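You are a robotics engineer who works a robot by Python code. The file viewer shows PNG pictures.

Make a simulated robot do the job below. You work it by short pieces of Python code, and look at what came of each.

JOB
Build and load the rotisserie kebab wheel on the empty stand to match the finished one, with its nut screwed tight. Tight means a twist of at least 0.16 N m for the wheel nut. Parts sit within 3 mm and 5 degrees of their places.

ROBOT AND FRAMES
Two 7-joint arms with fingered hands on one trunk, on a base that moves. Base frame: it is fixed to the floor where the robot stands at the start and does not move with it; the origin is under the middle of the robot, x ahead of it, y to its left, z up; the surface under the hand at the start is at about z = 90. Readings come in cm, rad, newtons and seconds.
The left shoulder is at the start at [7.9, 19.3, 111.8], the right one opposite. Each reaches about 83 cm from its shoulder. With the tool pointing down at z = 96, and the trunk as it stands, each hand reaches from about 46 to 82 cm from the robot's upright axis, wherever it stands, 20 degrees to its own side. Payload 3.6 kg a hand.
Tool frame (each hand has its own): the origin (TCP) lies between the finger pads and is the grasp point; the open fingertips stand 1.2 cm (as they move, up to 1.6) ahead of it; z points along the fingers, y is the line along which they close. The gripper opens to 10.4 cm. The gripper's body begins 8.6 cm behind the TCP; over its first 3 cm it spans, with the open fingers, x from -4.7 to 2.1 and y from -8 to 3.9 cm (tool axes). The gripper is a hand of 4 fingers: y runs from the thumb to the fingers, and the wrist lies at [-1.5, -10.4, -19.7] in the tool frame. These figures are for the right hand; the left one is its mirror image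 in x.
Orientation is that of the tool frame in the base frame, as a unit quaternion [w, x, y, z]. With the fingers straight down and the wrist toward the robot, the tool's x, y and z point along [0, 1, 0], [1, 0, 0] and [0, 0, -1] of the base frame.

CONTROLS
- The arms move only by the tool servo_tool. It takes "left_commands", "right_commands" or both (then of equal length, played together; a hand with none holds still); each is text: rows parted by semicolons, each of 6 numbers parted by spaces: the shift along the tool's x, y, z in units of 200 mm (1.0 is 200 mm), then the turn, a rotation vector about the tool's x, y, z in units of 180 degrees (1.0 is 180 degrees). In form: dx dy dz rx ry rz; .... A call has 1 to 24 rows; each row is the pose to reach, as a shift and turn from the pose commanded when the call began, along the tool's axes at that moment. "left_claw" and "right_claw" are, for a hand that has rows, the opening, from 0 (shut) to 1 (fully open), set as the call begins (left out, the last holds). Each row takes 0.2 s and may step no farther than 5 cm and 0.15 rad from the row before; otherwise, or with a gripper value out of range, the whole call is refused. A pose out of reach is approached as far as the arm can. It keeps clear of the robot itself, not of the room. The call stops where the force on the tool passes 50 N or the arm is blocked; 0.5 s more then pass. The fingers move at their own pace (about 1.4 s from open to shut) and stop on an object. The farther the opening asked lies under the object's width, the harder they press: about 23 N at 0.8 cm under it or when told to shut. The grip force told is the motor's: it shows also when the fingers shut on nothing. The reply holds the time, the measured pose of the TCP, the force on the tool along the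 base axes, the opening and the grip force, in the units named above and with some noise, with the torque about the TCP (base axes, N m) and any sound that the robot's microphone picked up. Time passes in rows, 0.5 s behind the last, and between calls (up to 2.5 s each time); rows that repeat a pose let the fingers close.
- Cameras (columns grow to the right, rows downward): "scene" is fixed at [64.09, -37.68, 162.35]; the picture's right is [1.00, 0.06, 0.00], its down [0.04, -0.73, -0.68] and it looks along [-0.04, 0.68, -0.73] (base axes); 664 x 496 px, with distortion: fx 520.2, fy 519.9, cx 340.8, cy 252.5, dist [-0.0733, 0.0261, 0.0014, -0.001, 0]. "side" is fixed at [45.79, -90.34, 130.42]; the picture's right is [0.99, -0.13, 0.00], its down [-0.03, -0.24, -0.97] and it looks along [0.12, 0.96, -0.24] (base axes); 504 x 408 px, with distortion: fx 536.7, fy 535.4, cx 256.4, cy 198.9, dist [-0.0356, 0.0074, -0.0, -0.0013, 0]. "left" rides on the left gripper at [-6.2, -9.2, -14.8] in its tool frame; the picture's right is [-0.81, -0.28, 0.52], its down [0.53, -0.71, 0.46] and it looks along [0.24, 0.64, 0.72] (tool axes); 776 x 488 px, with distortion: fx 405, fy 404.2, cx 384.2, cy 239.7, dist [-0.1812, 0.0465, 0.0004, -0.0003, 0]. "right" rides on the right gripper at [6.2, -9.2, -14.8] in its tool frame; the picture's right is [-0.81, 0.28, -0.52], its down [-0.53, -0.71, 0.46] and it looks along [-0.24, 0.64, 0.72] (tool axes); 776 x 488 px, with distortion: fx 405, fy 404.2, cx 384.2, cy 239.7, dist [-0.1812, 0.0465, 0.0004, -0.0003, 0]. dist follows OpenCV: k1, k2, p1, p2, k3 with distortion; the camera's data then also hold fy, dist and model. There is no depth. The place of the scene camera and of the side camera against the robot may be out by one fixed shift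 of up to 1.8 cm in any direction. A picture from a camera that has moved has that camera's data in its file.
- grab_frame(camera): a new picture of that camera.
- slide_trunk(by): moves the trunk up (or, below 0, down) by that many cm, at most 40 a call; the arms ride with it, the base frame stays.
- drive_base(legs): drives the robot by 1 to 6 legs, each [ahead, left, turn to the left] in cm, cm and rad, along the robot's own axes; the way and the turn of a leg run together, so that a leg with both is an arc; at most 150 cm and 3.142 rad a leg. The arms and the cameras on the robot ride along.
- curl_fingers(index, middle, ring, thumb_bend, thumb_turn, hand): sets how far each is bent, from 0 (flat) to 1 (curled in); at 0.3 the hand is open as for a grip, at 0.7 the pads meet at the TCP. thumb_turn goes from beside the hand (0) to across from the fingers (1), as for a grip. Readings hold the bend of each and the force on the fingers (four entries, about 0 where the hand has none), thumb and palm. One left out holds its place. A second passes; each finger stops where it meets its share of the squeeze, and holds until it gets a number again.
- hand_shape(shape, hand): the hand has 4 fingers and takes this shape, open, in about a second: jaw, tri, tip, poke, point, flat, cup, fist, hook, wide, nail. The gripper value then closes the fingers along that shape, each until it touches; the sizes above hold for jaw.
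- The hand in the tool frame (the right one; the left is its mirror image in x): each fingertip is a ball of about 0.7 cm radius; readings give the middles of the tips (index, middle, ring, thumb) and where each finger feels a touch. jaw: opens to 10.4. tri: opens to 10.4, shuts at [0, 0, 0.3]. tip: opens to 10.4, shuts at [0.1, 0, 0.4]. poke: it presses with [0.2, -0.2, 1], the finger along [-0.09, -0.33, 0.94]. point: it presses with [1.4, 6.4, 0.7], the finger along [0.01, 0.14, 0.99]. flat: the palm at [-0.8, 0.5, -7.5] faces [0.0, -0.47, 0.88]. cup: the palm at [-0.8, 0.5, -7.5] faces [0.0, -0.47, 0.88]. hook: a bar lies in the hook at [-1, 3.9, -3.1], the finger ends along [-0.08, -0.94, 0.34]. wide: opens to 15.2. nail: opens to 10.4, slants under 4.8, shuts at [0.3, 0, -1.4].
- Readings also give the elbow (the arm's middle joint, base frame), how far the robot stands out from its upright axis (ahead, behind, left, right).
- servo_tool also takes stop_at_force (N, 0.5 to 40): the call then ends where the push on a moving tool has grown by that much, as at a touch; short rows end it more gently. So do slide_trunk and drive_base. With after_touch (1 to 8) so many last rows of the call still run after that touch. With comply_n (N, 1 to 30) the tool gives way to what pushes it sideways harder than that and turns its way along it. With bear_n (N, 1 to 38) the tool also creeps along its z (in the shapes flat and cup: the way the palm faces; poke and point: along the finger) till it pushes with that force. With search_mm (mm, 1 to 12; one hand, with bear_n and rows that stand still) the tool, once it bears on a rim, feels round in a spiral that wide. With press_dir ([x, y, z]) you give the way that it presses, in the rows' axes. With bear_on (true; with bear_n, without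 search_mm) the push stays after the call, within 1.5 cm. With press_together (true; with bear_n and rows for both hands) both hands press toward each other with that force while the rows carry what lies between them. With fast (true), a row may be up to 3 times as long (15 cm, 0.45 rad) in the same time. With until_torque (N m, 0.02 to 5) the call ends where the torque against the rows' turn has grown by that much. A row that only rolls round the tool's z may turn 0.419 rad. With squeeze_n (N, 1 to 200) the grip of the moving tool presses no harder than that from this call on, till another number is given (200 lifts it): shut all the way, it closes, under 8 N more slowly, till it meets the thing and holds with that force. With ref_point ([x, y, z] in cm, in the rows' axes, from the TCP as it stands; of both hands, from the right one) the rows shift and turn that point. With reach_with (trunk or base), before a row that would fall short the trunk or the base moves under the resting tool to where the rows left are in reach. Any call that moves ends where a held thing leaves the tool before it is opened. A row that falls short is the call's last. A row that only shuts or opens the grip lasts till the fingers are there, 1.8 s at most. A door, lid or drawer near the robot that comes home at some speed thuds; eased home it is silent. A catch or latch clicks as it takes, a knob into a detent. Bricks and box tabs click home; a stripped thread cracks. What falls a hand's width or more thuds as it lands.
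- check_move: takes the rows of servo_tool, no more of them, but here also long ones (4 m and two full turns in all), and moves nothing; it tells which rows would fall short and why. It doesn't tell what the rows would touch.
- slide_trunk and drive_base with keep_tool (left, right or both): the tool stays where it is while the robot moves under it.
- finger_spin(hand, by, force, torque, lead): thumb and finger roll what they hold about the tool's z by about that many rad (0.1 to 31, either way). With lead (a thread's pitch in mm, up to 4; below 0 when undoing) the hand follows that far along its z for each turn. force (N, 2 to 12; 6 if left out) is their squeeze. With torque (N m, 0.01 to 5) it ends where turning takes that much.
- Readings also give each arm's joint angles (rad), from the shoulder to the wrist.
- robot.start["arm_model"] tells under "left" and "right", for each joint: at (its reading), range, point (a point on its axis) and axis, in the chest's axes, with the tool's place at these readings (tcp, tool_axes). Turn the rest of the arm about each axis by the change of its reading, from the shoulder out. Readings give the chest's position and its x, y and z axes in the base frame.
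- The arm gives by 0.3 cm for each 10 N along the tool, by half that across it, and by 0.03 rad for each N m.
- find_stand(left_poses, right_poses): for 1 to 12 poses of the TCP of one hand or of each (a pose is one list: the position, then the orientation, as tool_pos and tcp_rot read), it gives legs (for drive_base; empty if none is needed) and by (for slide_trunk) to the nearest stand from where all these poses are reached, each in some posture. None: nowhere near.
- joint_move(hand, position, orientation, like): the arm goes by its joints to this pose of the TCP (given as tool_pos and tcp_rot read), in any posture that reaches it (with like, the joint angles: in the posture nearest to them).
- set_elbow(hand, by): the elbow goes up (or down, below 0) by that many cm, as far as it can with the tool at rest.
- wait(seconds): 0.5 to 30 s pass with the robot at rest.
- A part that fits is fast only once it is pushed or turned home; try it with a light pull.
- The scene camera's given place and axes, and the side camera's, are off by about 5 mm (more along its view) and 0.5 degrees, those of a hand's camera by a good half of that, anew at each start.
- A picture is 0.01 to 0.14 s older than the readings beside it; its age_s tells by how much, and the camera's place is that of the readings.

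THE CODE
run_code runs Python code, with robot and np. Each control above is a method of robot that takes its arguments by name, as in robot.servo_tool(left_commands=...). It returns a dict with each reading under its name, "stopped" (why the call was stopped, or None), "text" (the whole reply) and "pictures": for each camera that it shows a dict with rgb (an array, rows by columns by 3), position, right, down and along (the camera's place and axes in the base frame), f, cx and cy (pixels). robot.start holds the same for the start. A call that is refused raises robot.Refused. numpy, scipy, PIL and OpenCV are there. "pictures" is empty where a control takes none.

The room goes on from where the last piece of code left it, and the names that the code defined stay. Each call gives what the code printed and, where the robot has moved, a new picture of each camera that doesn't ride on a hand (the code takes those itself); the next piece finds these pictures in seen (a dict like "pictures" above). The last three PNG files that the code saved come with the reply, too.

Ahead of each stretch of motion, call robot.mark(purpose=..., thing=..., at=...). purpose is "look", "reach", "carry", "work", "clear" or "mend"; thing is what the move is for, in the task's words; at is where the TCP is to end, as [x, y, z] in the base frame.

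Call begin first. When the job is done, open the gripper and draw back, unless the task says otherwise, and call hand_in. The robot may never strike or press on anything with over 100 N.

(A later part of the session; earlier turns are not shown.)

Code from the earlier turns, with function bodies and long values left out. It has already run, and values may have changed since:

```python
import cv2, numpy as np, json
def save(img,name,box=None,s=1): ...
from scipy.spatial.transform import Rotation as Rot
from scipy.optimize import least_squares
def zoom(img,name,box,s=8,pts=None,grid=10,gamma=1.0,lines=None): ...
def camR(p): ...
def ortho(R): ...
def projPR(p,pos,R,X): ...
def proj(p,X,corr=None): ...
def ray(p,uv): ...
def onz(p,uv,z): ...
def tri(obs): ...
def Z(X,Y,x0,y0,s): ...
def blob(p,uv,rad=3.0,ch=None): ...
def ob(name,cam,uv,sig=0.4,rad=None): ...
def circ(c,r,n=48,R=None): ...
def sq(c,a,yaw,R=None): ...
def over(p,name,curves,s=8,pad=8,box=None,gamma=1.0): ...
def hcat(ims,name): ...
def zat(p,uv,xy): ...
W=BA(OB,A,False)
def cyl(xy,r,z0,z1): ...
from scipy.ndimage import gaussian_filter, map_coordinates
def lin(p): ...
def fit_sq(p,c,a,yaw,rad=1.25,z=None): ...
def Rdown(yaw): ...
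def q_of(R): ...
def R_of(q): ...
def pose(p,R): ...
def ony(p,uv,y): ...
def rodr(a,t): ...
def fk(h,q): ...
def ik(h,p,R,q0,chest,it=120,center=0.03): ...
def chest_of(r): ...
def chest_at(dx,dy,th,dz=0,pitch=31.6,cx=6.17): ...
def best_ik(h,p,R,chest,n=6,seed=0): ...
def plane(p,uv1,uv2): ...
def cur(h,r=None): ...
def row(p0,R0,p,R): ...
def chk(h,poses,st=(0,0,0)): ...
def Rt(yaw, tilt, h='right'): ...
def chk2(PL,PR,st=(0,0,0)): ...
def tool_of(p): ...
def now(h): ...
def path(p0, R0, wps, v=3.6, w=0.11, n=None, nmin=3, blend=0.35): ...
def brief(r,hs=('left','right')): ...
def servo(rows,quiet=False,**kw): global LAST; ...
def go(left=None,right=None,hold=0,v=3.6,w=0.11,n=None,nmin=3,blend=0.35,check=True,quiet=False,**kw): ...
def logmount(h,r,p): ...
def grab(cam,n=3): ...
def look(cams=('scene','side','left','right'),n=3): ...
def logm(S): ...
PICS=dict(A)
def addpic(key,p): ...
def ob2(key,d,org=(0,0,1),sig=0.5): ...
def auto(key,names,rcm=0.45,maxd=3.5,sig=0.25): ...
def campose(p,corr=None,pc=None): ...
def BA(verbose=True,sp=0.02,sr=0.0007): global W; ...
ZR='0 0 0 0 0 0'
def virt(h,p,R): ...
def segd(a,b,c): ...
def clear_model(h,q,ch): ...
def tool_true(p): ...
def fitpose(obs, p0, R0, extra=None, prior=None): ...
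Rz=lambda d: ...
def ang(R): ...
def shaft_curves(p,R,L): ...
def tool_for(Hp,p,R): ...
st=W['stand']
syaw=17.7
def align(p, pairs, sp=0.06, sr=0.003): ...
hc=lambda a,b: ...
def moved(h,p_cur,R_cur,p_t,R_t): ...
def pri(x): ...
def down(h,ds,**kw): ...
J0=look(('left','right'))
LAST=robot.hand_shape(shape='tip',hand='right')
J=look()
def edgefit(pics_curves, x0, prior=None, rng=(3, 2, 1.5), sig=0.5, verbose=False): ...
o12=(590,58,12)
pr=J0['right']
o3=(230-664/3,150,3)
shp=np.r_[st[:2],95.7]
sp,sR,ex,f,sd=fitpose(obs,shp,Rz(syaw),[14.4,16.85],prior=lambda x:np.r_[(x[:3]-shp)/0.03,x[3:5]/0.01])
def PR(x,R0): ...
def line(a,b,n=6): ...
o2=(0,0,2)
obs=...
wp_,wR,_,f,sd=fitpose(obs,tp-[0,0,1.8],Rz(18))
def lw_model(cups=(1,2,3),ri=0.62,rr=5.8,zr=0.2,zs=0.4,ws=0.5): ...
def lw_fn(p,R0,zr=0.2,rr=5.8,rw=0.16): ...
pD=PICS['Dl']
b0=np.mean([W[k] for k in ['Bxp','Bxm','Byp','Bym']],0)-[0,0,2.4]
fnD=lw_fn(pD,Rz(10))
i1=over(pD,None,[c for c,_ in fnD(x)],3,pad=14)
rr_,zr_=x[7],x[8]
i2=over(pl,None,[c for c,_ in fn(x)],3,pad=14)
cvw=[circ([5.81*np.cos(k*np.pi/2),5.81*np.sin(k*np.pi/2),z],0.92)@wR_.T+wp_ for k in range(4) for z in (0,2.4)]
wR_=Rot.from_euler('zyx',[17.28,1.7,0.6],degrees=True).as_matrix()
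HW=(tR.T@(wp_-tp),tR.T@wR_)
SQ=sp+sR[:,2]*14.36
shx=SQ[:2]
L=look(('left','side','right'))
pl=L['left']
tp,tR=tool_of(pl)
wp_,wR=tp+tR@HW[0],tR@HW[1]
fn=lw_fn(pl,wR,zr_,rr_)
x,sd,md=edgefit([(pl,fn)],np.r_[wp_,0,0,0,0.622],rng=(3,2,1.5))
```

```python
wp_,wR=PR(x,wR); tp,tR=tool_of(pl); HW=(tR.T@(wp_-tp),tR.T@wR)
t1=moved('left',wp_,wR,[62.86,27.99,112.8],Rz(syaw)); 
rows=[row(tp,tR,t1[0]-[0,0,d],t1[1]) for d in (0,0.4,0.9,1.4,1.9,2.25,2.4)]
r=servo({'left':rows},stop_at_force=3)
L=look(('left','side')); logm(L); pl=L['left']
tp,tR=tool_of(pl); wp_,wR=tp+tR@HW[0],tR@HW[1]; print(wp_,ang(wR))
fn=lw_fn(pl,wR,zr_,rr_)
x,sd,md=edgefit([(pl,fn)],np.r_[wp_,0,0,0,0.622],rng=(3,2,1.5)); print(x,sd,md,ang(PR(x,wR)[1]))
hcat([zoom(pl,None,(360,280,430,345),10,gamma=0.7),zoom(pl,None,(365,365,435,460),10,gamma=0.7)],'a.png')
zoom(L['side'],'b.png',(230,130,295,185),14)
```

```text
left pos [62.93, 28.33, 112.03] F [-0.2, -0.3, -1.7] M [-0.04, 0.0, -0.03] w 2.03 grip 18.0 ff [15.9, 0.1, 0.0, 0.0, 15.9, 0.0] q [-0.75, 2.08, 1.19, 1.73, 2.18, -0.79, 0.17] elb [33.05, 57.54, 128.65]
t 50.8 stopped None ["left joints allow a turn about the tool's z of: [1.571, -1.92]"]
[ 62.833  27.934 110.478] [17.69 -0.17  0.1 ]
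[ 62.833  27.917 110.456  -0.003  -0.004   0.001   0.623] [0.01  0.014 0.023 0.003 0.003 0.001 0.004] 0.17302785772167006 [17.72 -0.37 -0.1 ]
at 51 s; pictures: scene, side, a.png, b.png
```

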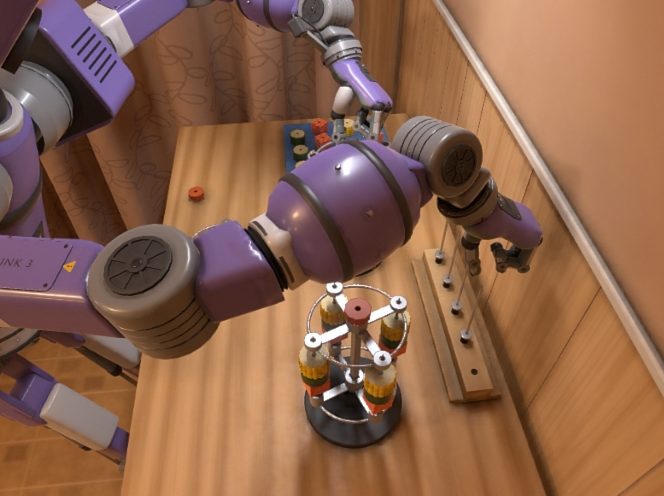

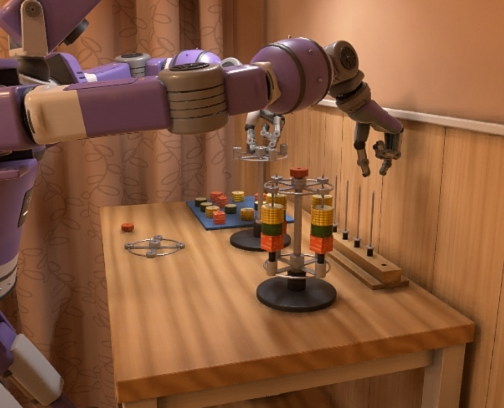

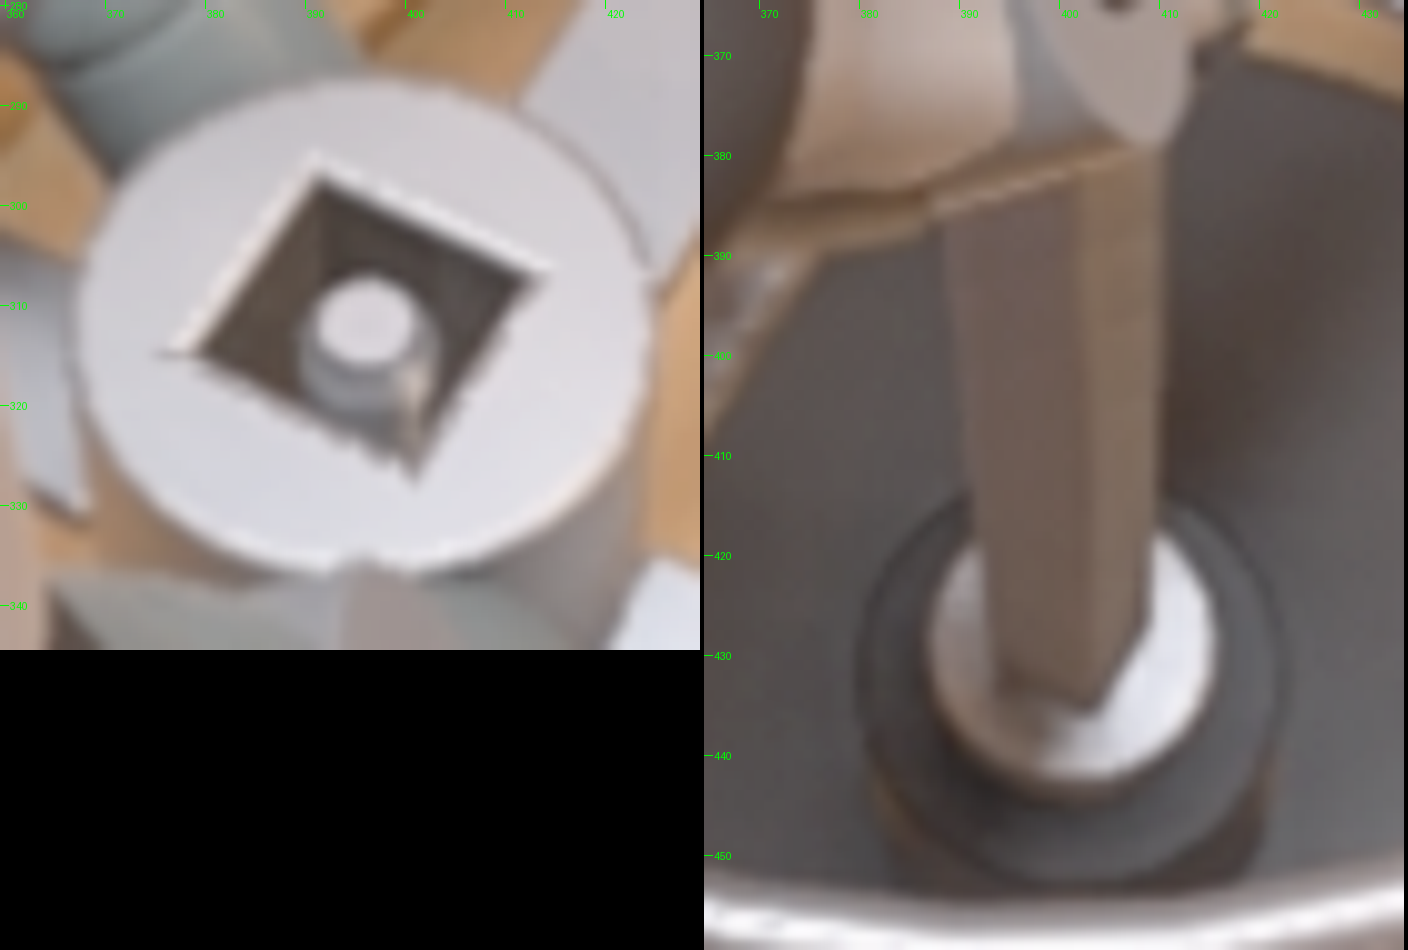

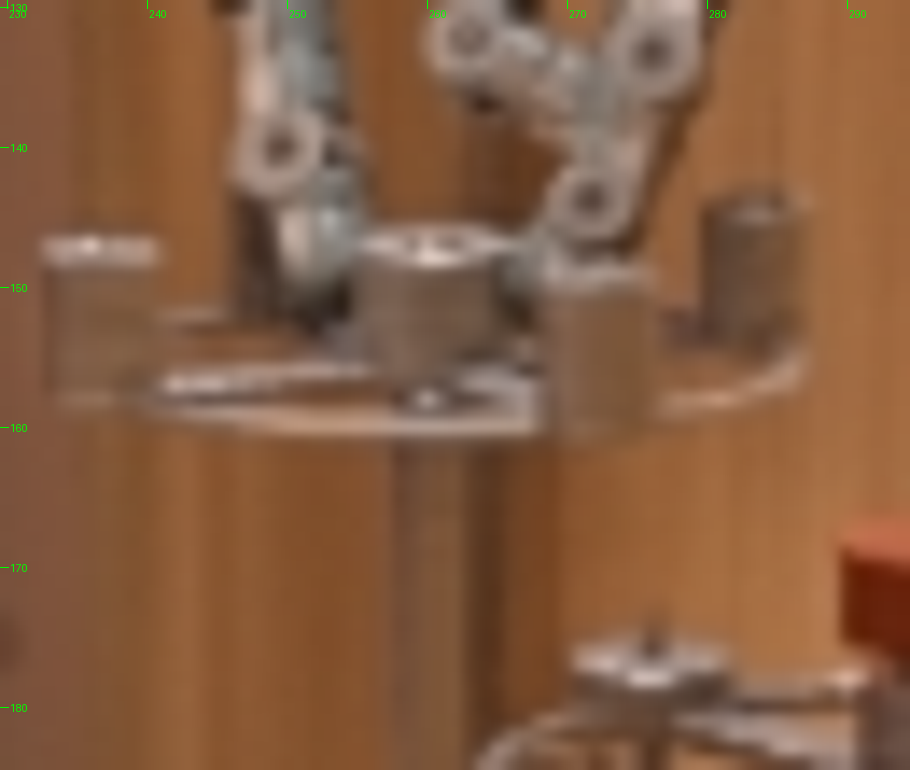

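```python
tp,tR=now('left')
ds=[0.3,0.6,1.0,1.6,2.6,4,5.5,7,8.5,10,11.5,13,14,14.45,14.7,14.9,15.1]
rows=[row(tp,tR,tp-[0,0,d],tR) for d in ds]
print(robot.check_move(left_commands='; '.join(rows))['text'])
r=servo({'left':rows},stop_at_force=4)
L=look(('left','side')); logm(L); pl=L['left']
tp,tR=tool_of(pl); wp_,wR=tp+tR@HW[0],tR@HW[1]; print(wp_,ang(wR))
fn=lw_fn(pl,wR,zr_,rr_)
x,sd,md=edgefit([(pl,fn)],np.r_[wp_,0,0,0,0.622],rng=(3,2,1.5)); print(x,sd,md,ang(PR(x,wR)[1]))
zoom(pl,'a.png',(250,0,600,488),2,grid=50)
zoom(L['side'],'b.png',(215,120,300,250),8)
```

```text
every row is in reach
left fingertips at the last pose, as now bent (base frame): [[64.4, 27.4, 96.6], [64.3, 31.8, 101.5], [64.9, 33.4, 101.3], [61.3, 29.0, 96.7]]
left pos [63.03, 28.34, 97.26] F [-0.3, 0.7, 0.9] M [0.02, 0.0, -0.03] w 2.05 grip 18.6 ff [16.2, 0.1, 0.0, 0.0, 16.4, 0.1] q [-0.98, 2.12, 1.02, 1.7, 2.27, -0.47, -0.1] elb [35.17, 56.74, 124.18]
t 58.0 stopped stopped in row 17 (left hand): the force on the tool changed by as much as was asked; the commanded pose now lies on the row's line, as far along as the tool got ["left joints allow a turn about the tool's z of: [0.524, -2.094]", "stopped in row 17 (left hand): the force on the tool changed by as much as was asked; the commanded pose now lies on the row's line, as far along as the tool got"]
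[63.033 28.109 95.651] [17.73 -0.26  0.11]
[62.94  28.079 95.725 -0.008  0.015  0.016  0.614] [0.01  0.014 0.023 0.003 0.003 0.001 0.005] 0.09100433540707169 [18.64  0.6  -0.35]
at 58 s; pictures: scene, side, a.png, b.png
```

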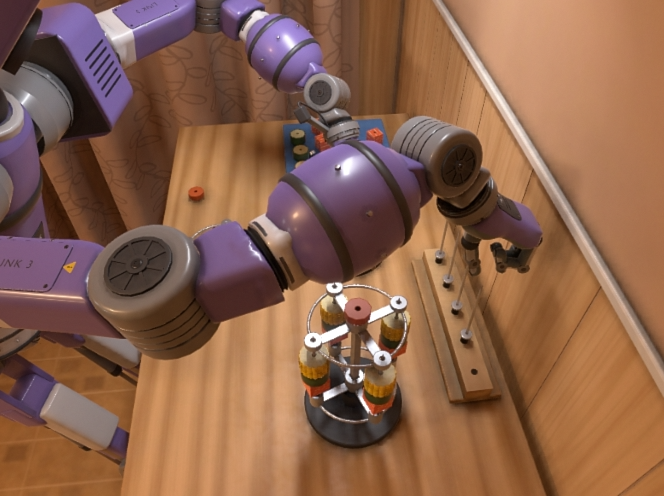

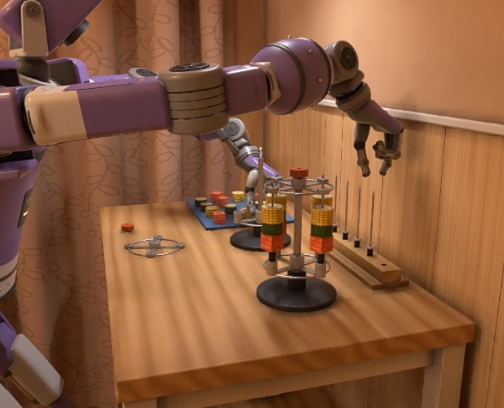

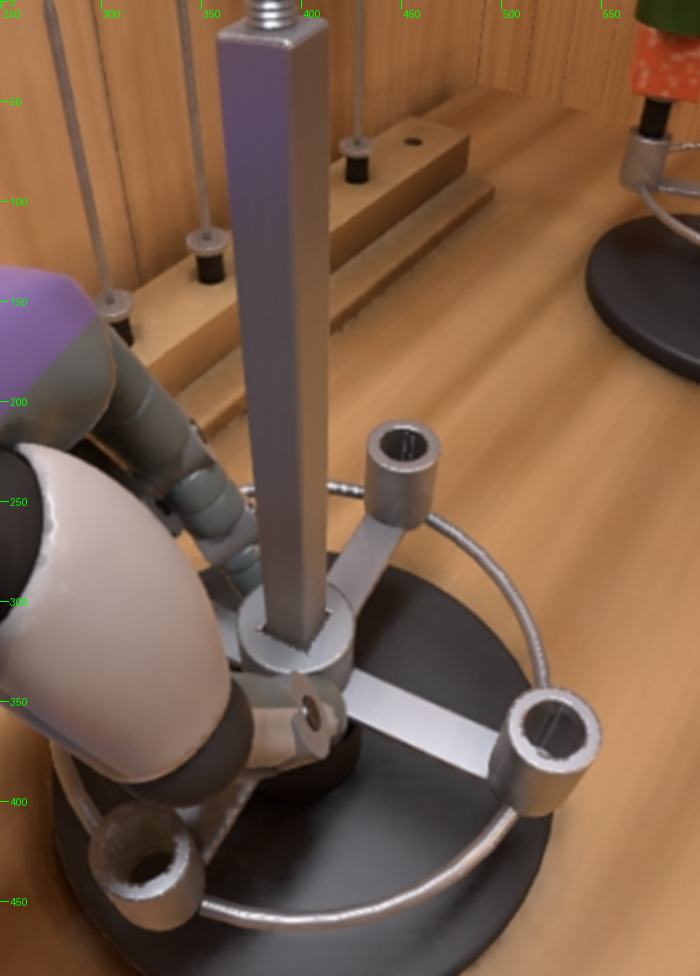

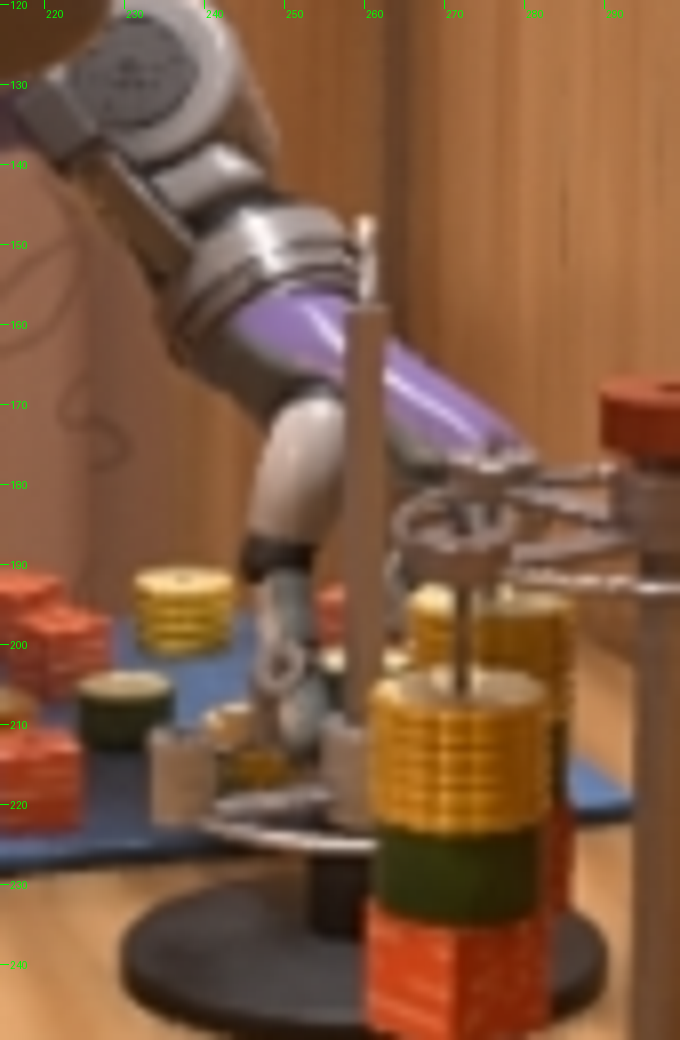

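```python
robot.mark(purpose='clear',thing='lower wheel',at=[70,46,106])
r=servo({'left':[ZR]},left_claw=0.42)
p,R=now('left')
Robs=Rt(-45,25,'left')
q=virt('left',[70,46,106],Robs); cups=[np.r_[st[:2]+5.81*np.array([np.cos(np.radians(syaw+90*k)),np.sin(np.radians(syaw+90*k))]),98.1] for k in range(4)]
print(proj(q,cups).round(),proj(q,np.array(cups)+[0,0,14]).round(),q['position'])
r=go(left=[(p-R[:,2]*7,R),([70,46,106],Robs)],v=3.0)
M=look(('left','right')); logm(M)
zoom(M['left'],'a.png',(0,0,776,488),2,grid=50,pts=proj(M['left'],np.vstack([cups,list(W.values())])))
zoom(M['right'],'b.png',(0,100,500,488),3,grid=50,pts=proj(M['right'],np.vstack([cups,list(W.values())])))
print(tool_of(M['right']))
```

```text
left pos [63.03, 28.33, 97.24] F [-0.1, -0.1, 0.0] M [0.02, 0.0, 0.02] w 4.41 grip 0.1 ff [0.0, 0.1, 0.1, 0.0, 0.0, 0.0] q [-0.98, 2.12, 1.02, 1.7, 2.27, -0.47, -0.1] elb [35.17, 56.74, 124.18]
t 59.6 stopped None ["left joints allow a turn about the tool's z of: [0.524, -2.094]"]
[[516. 209.]
 [599. 275.]
 [662. 219.]
 [581. 166.]] [[540.  37.]
 [676.  97.]
 [751.  47.]
 [621.   5.]] [ 64.001  52.946 122.124]
left pos [69.93, 45.69, 106.07] F [-0.8, 0.2, -0.8] M [-0.02, -0.01, -0.02] w 4.41 grip 0.1 ff [0.0, 0.1, 0.0, 0.0, 0.2, 0.0] q [-1.09, 2.45, 1.27, 0.41, 2.59, -1.56, -0.95] elb [42.75, 48.94, 123.52]
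t 62.2 stopped None ["left joints allow a turn about the tool's z of: [0.0, -2.094]"]
(array([ 82.001,   6.523, 110.853]), array([[-0.172,  0.985, -0.003],
       [ 0.985,  0.172,  0.002],
       [ 0.002, -0.003, -1.   ]]))
at 62 s; pictures: scene, side, a.png, b.png
```

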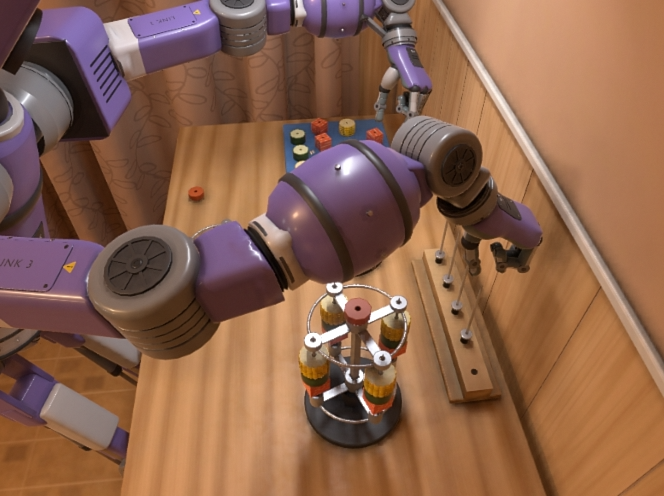

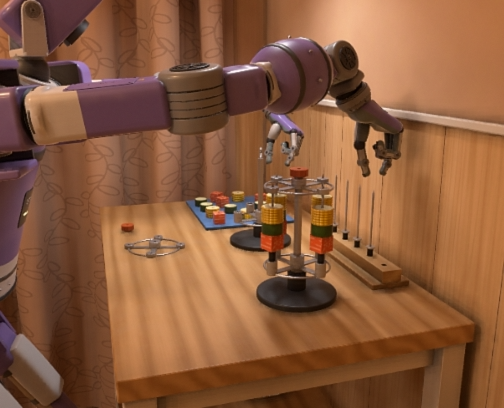

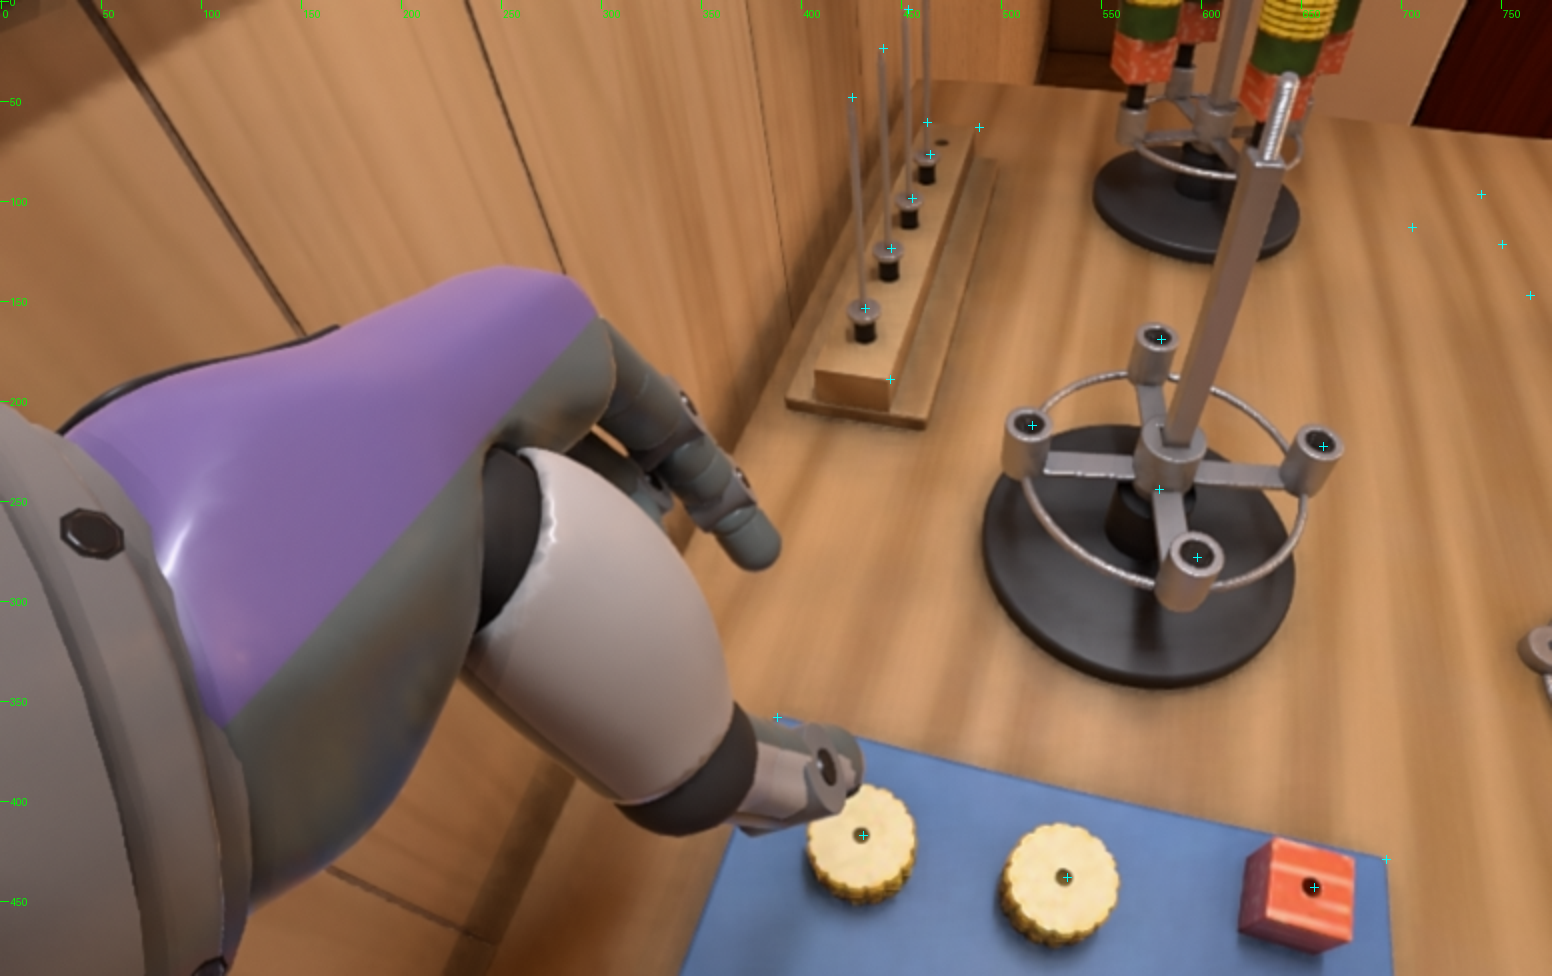

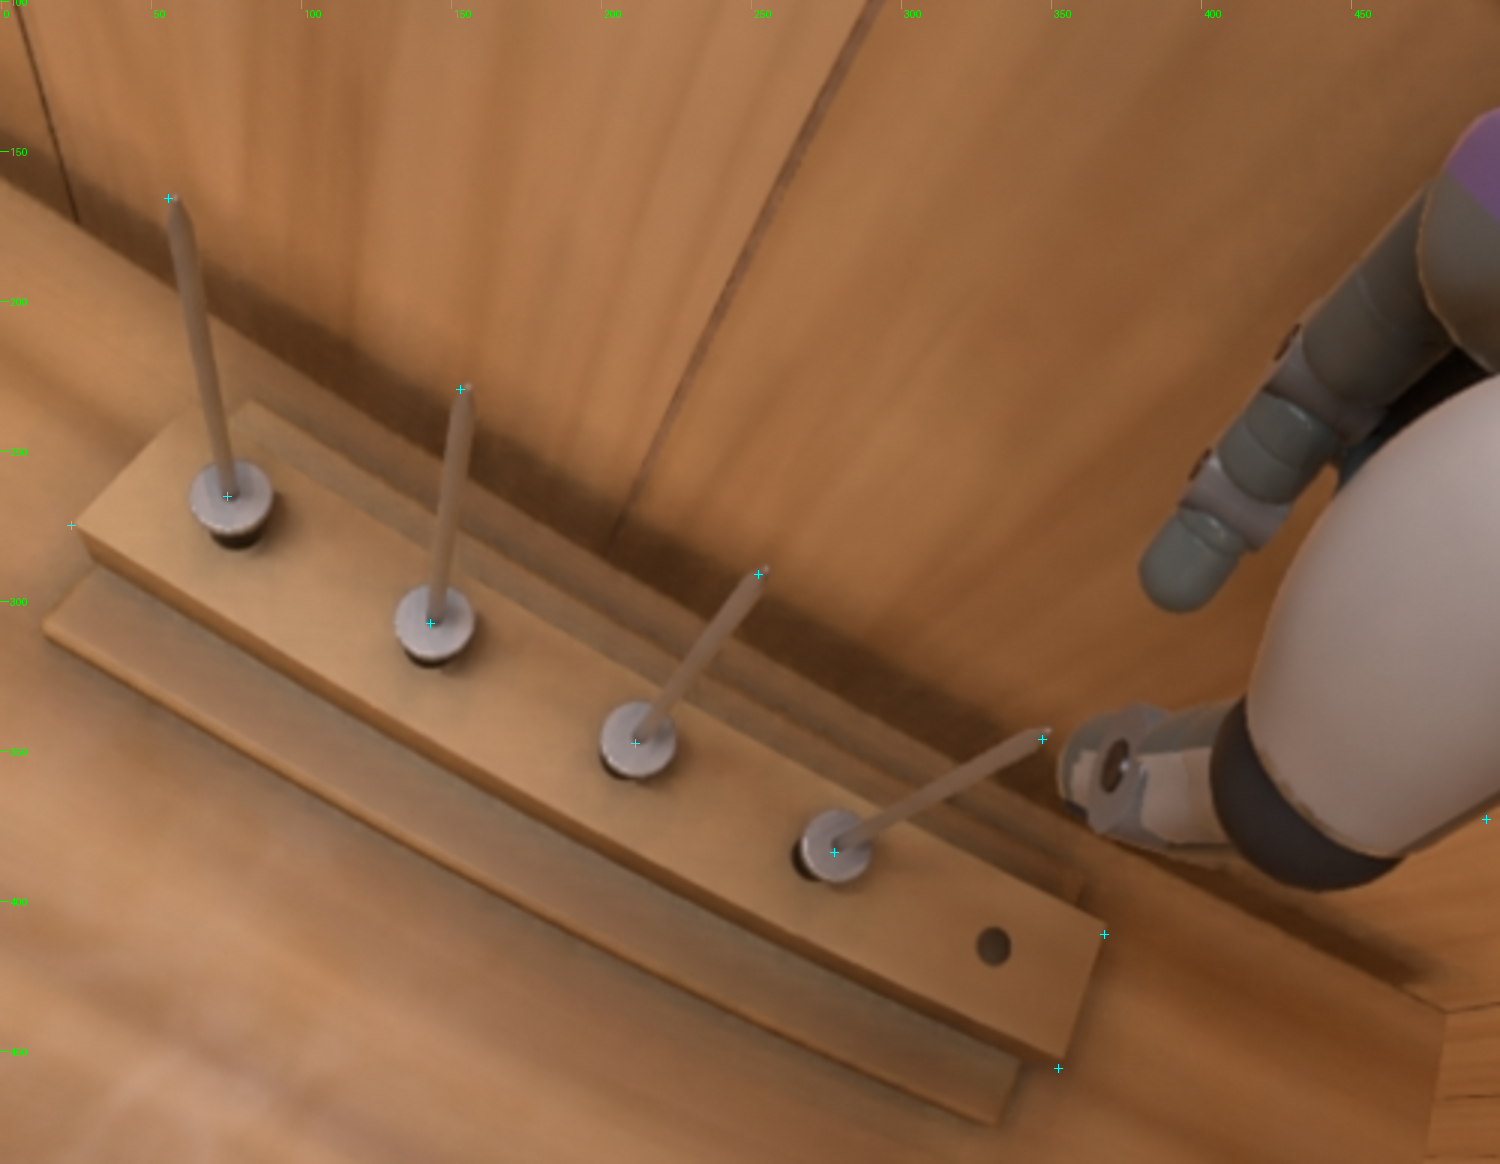

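```python
print(J['right']['position'],M['right']['position'],J['right']['along'],M['right']['along'])
addpic('Mr',M['right']); addpic('Ml',M['left'])
ob2('Mr',dict(K1=(231,497),K2=(435,622),K3=(639,739),K4=(837,846),K1t=(175,198),K2t=(468,386),K3t=(766,569),K4t=(1048,731),rk1=(1060,1062),rk2=(1106,925),rk5=(75,526)),(0,100,3),0.5)
auto('Ml',['C2','C3','M1'],0.6)
ob2('Ml',dict(K1=(864,309),K2=(888,249),K3=(909,199),K4=(927,156),rk5=(889,379)),(0,0,2),0.7)
BA(False,0.06,0.002)
print(tool_true(M['right'])); 
for k in ['stand','K1t','K2t','K3t','K4t','K4']: print(k,W[k])
pl=M['left']; st=W['stand']
def lw2(R0):
    def fn(x):
        p,R=PR(x,R0); return [(circ([5.81*np.cos(k*np.pi/2),5.81*np.sin(k*np.pi/2),2.4],x[6],20)@R.T+p,0) for k in range(4)]
    return fn
fn=lw2(Rz(syaw))
x,sd,md=edgefit([(pl,fn)],np.r_[st[:2],95.7,0,0,0,0.62],prior=lambda x:np.r_[x[3:5]/0.004,(x[2]-95.72)/0.03],rng=(2.5,2,1.5)); print(x,sd,md,ang(PR(x,Rz(syaw))[1]))
LWp,LWR=PR(x,Rz(syaw)); CUP=[LWp+LWR@[5.81*np.cos(k*np.pi/2),5.81*np.sin(k*np.pi/2),2.4] for k in range(4)]; print(CUP)
over(pl,'a.png',[c for c,_ in fn(x)],7,pad=14)
```

```text
[ 71.94  11.06 125.81] [ 71.96  11.03 125.8 ] [ 0.674 -0.128 -0.728] [ 0.674 -0.128 -0.727]
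Ml {'C2': [-1.5, -0.1], 'C3': [-1.1, -0.1], 'M1': [-1.6, -0.0]}
cost 47.98526794526095 n 558
[[ 0.61   1.105 -0.444 -0.006  0.009 -0.001]
 [ 0.701  0.377 -0.527  0.001  0.003 -0.002]
 [-0.003 -0.125  0.333 -0.002 -0.004 -0.001]
 [-0.203  0.008  0.368 -0.002  0.003 -0.001]]
left [-0.022 -0.003  0.041  0.    -0.001 -0.   ] rms 0.24
right [-0.011  0.004  0.026  0.001 -0.    -0.002] rms 0.31
Bl [-0.001  0.015 -0.037 -0.001  0.    -0.   ] rms 0.05
Br [-0.01  -0.019 -0.024 -0.001 -0.    -0.   ] rms 0.06
Cl [-0.006 -0.049 -0.005  0.001 -0.001 -0.   ] rms 0.11
Cr [-0.035 -0.    -0.027 -0.001 -0.001  0.   ] rms 0.36
Dl [ 0.005  0.007  0.01  -0.     0.     0.001] rms 0.2
Fl [ 0.014  0.013  0.013 -0.    -0.001 -0.001] rms 0.22
Fr [ 0.021  0.046  0.04   0.     0.001 -0.002] rms 0.28
Gr [ 0.129 -0.089  0.068  0.002  0.     0.001] rms 0.22
Mr [-0.043  0.033 -0.081 -0.002  0.002  0.003] rms 0.25
Ml [ 0.009 -0.002 -0.013  0.     0.001  0.   ] rms 0.23
(array([ 81.894,   6.508, 110.877]), array([[-0.168,  0.986, -0.003],
       [ 0.986,  0.168,  0.002],
       [ 0.002, -0.003, -1.   ]]))
stand [62.895 27.934 94.719]
K1t [ 79.114  22.646 107.105]
K2t [ 80.035  17.203 107.114]
K3t [ 80.953  11.764 107.097]
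K4t [ 81.853   6.323 107.104]
K4 [81.839  6.364 95.661]
[62.919 27.86  95.777 -0.     0.002  0.011  0.601] [0.009 0.043 0.04  0.002 0.003 0.002 0.006] 0.1071872388641482 [18.33  0.14 -0.03]
[array([68.44 , 29.689, 98.163]), array([61.097, 33.376, 98.179]), array([57.41 , 26.034, 98.191]), array([64.753, 22.346, 98.175])]
at 62 s; pictures: a.png
```

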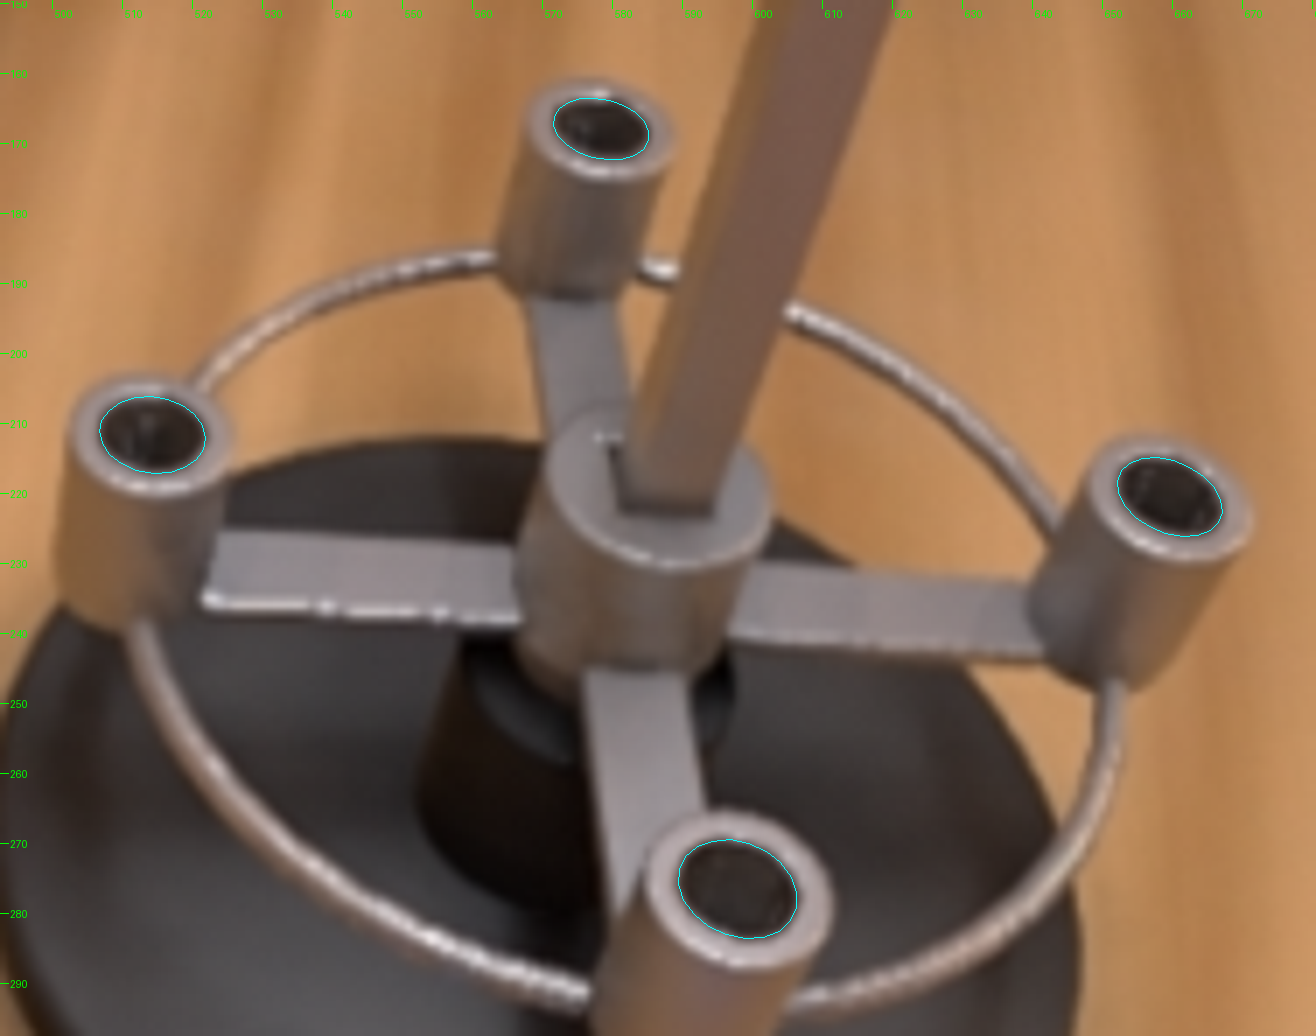

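```python
def go2(h,base,wps,hold=0,v=3.6,w=0.11,n=None,nmin=3,blend=0.35,check=True,extra=(),**kw):
    PP=path(*base,wps,v,w,n,nmin,blend); PP+=[PP[-1]]*hold; PP+=list(extra); k=0
    while k<len(PP):
        b=base if k==0 else PP[k-1]
        rows=[row(*b,p,R) for p,R in PP[k:k+24]]
        if check:
            t=robot.check_move(**{h+'_commands':'; '.join(rows)})['text']
            if 'fall short' in t: print('NOT MOVED:',t); return None
        r=servo({h:rows},k+24<len(PP),**kw); k+=24
        if r['stopped']: break
    return r
K=W['K4t']
robot.mark(purpose='reach',thing='skewer',at=[K[0],K[1],105.3])
r=go2('right',tool_true(M['right']),[([K[0],K[1],108.5],Rdown(9.5)),([K[0],K[1],105.3],Rdown(9.5))],v=1.8,hold=1)
N0=look(('right','side')); pr=N0['right']
print(tool_of(pr)); print(clear_model('right',LAST['right_joint angles'],chest_of(LAST)))
tp,tR=tool_of(pr); tips=tp+np.array(LAST['right_fingertips'])@tR.T
zoom(pr,'a.png',(180,200,480,430),4,grid=20,pts=proj(pr,np.vstack([tips,list(W.values()),[K[0],K[1],104.95]])))
zoom(N0['side'],'b.png',(340,165,410,265),8,pts=proj(N0['side'],tips))
```

```text
right pos [81.86, 6.34, 105.23] F [0.3, -0.1, 0.0] M [-0.04, -0.01, 0.03] w 1.97 grip 0.0 ff [0.0, 0.0, 0.0, 0.0, 0.1, 0.1] q [1.98, 0.27, -1.47, 0.94, -1.95, 1.09, -2.58] elb [47.68, -12.34, 122.9]
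t 63.6 stopped None ["right joints allow a turn about the tool's z of: [0.873, -0.175]"]
(array([ 81.746,   6.295, 105.265]), array([[-0.171,  0.985, -0.003],
       [ 0.985,  0.171,  0.001],
       [ 0.001, -0.002, -1.   ]]))
(array([ 7. ,  4. ,  6.2, 11.3]), array([ 47.6, -12.5, 122.7]))
at 64 s; pictures: scene, side, a.png, b.png
```

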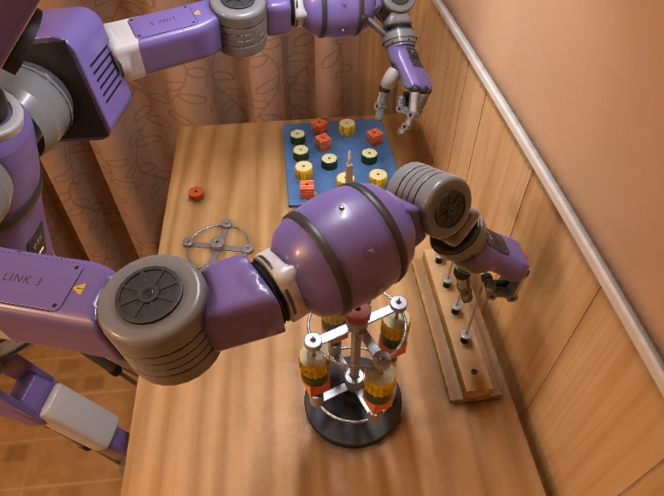

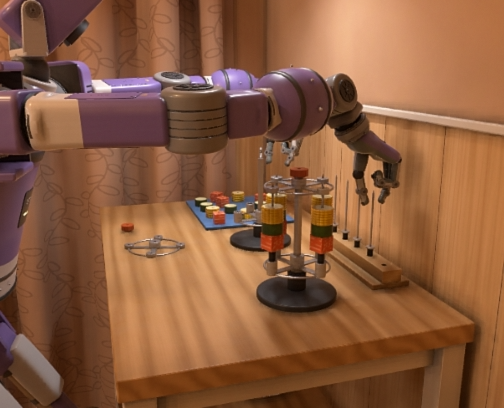

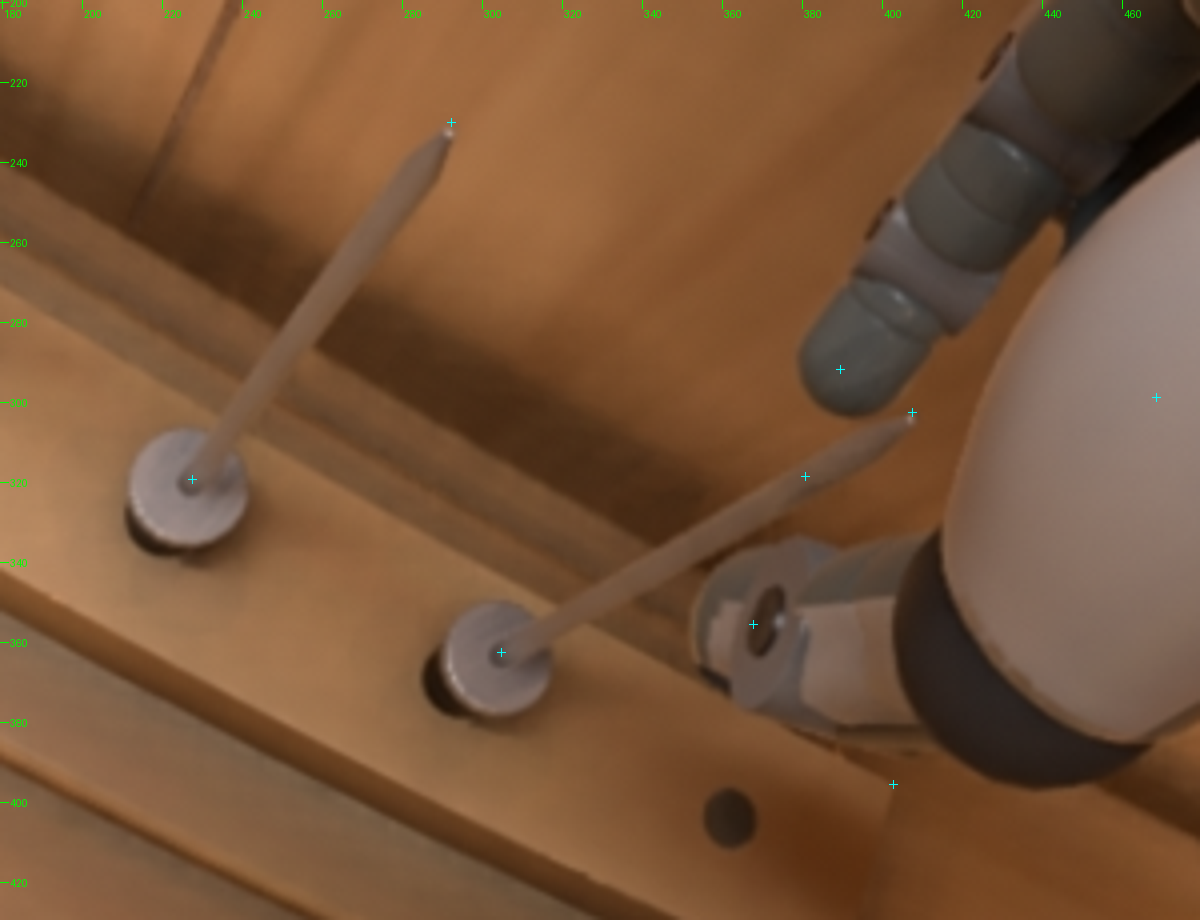

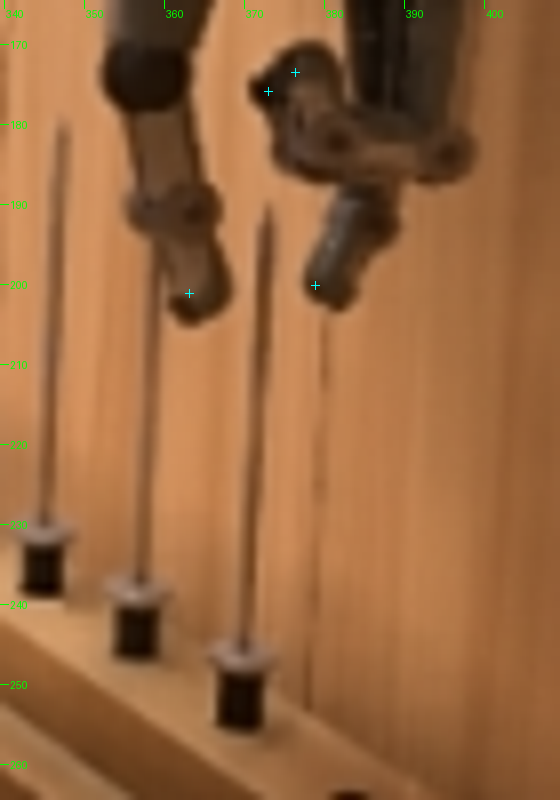

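```python
robot.mark(purpose='carry',thing='skewer',at=[57.4,26.0,109.7])
r=servo({'right':[ZR]},right_claw=0.0,squeeze_n=6); print(LAST['right_fingertips'],LAST.get('right_touch'))
N1=look(('right',))
if LAST['right_grip_force']>2:
    p,R=now('right')
    r=go(right=[(p+[0,0,5.5],R)],v=1.8); print(LAST['right_fingertips'],LAST.get('right_touch'))
N2=look(('right','side','left'))
hcat([zoom(N1['right'],None,(260,260,440,410),4,grid=20),zoom(N2['right'],None,(260,260,440,410),4,grid=20)],'a.png')
zoom(N2['side'],'b.png',(340,140,410,265),8)
```

```text
right pos [81.86, 6.32, 105.26] F [0.0, 0.3, -0.5] M [0.0, 0.01, -0.01] w 0.01 grip 6.0 ff [6.3, 0.0, 0.0, 0.0, 6.3, 0.0] q [1.98, 0.27, -1.47, 0.94, -1.95, 1.09, -2.58] elb [47.75, -12.52, 122.91]
t 65.1 stopped None ["right joints allow a turn about the tool's z of: [0.873, -0.175]"]
[[0.16, 0.72, 0.46], [-0.89, -0.4, -5.2], [-2.55, -0.7, -6.02], [0.01, -0.72, 0.33]] [[0.08, 0.22, 0.41], None, None, [-0.02, -0.18, 0.32]]
right pos [81.86, 6.36, 110.68] F [-0.6, -0.6, 0.2] M [0.0, -0.01, 0.01] w 0.01 grip 5.9 ff [6.6, 0.1, 0.0, 0.0, 6.6, 0.1] q [2.06, 0.24, -1.44, 0.89, -1.9, 1.18, -2.63] elb [47.34, -11.63, 125.57]
t 66.7 stopped None ["right joints allow a turn about the tool's z of: [0.873, -0.175]"]
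[[0.16, 0.72, 0.46], [-0.86, -0.12, -5.88], [-2.52, -0.4, -6.56], [0.01, -0.72, 0.33]] [[0.09, 0.17, 0.35], None, None, [-0.06, -0.21, 0.34]]
at 67 s; pictures: scene, side, a.png, b.png
```

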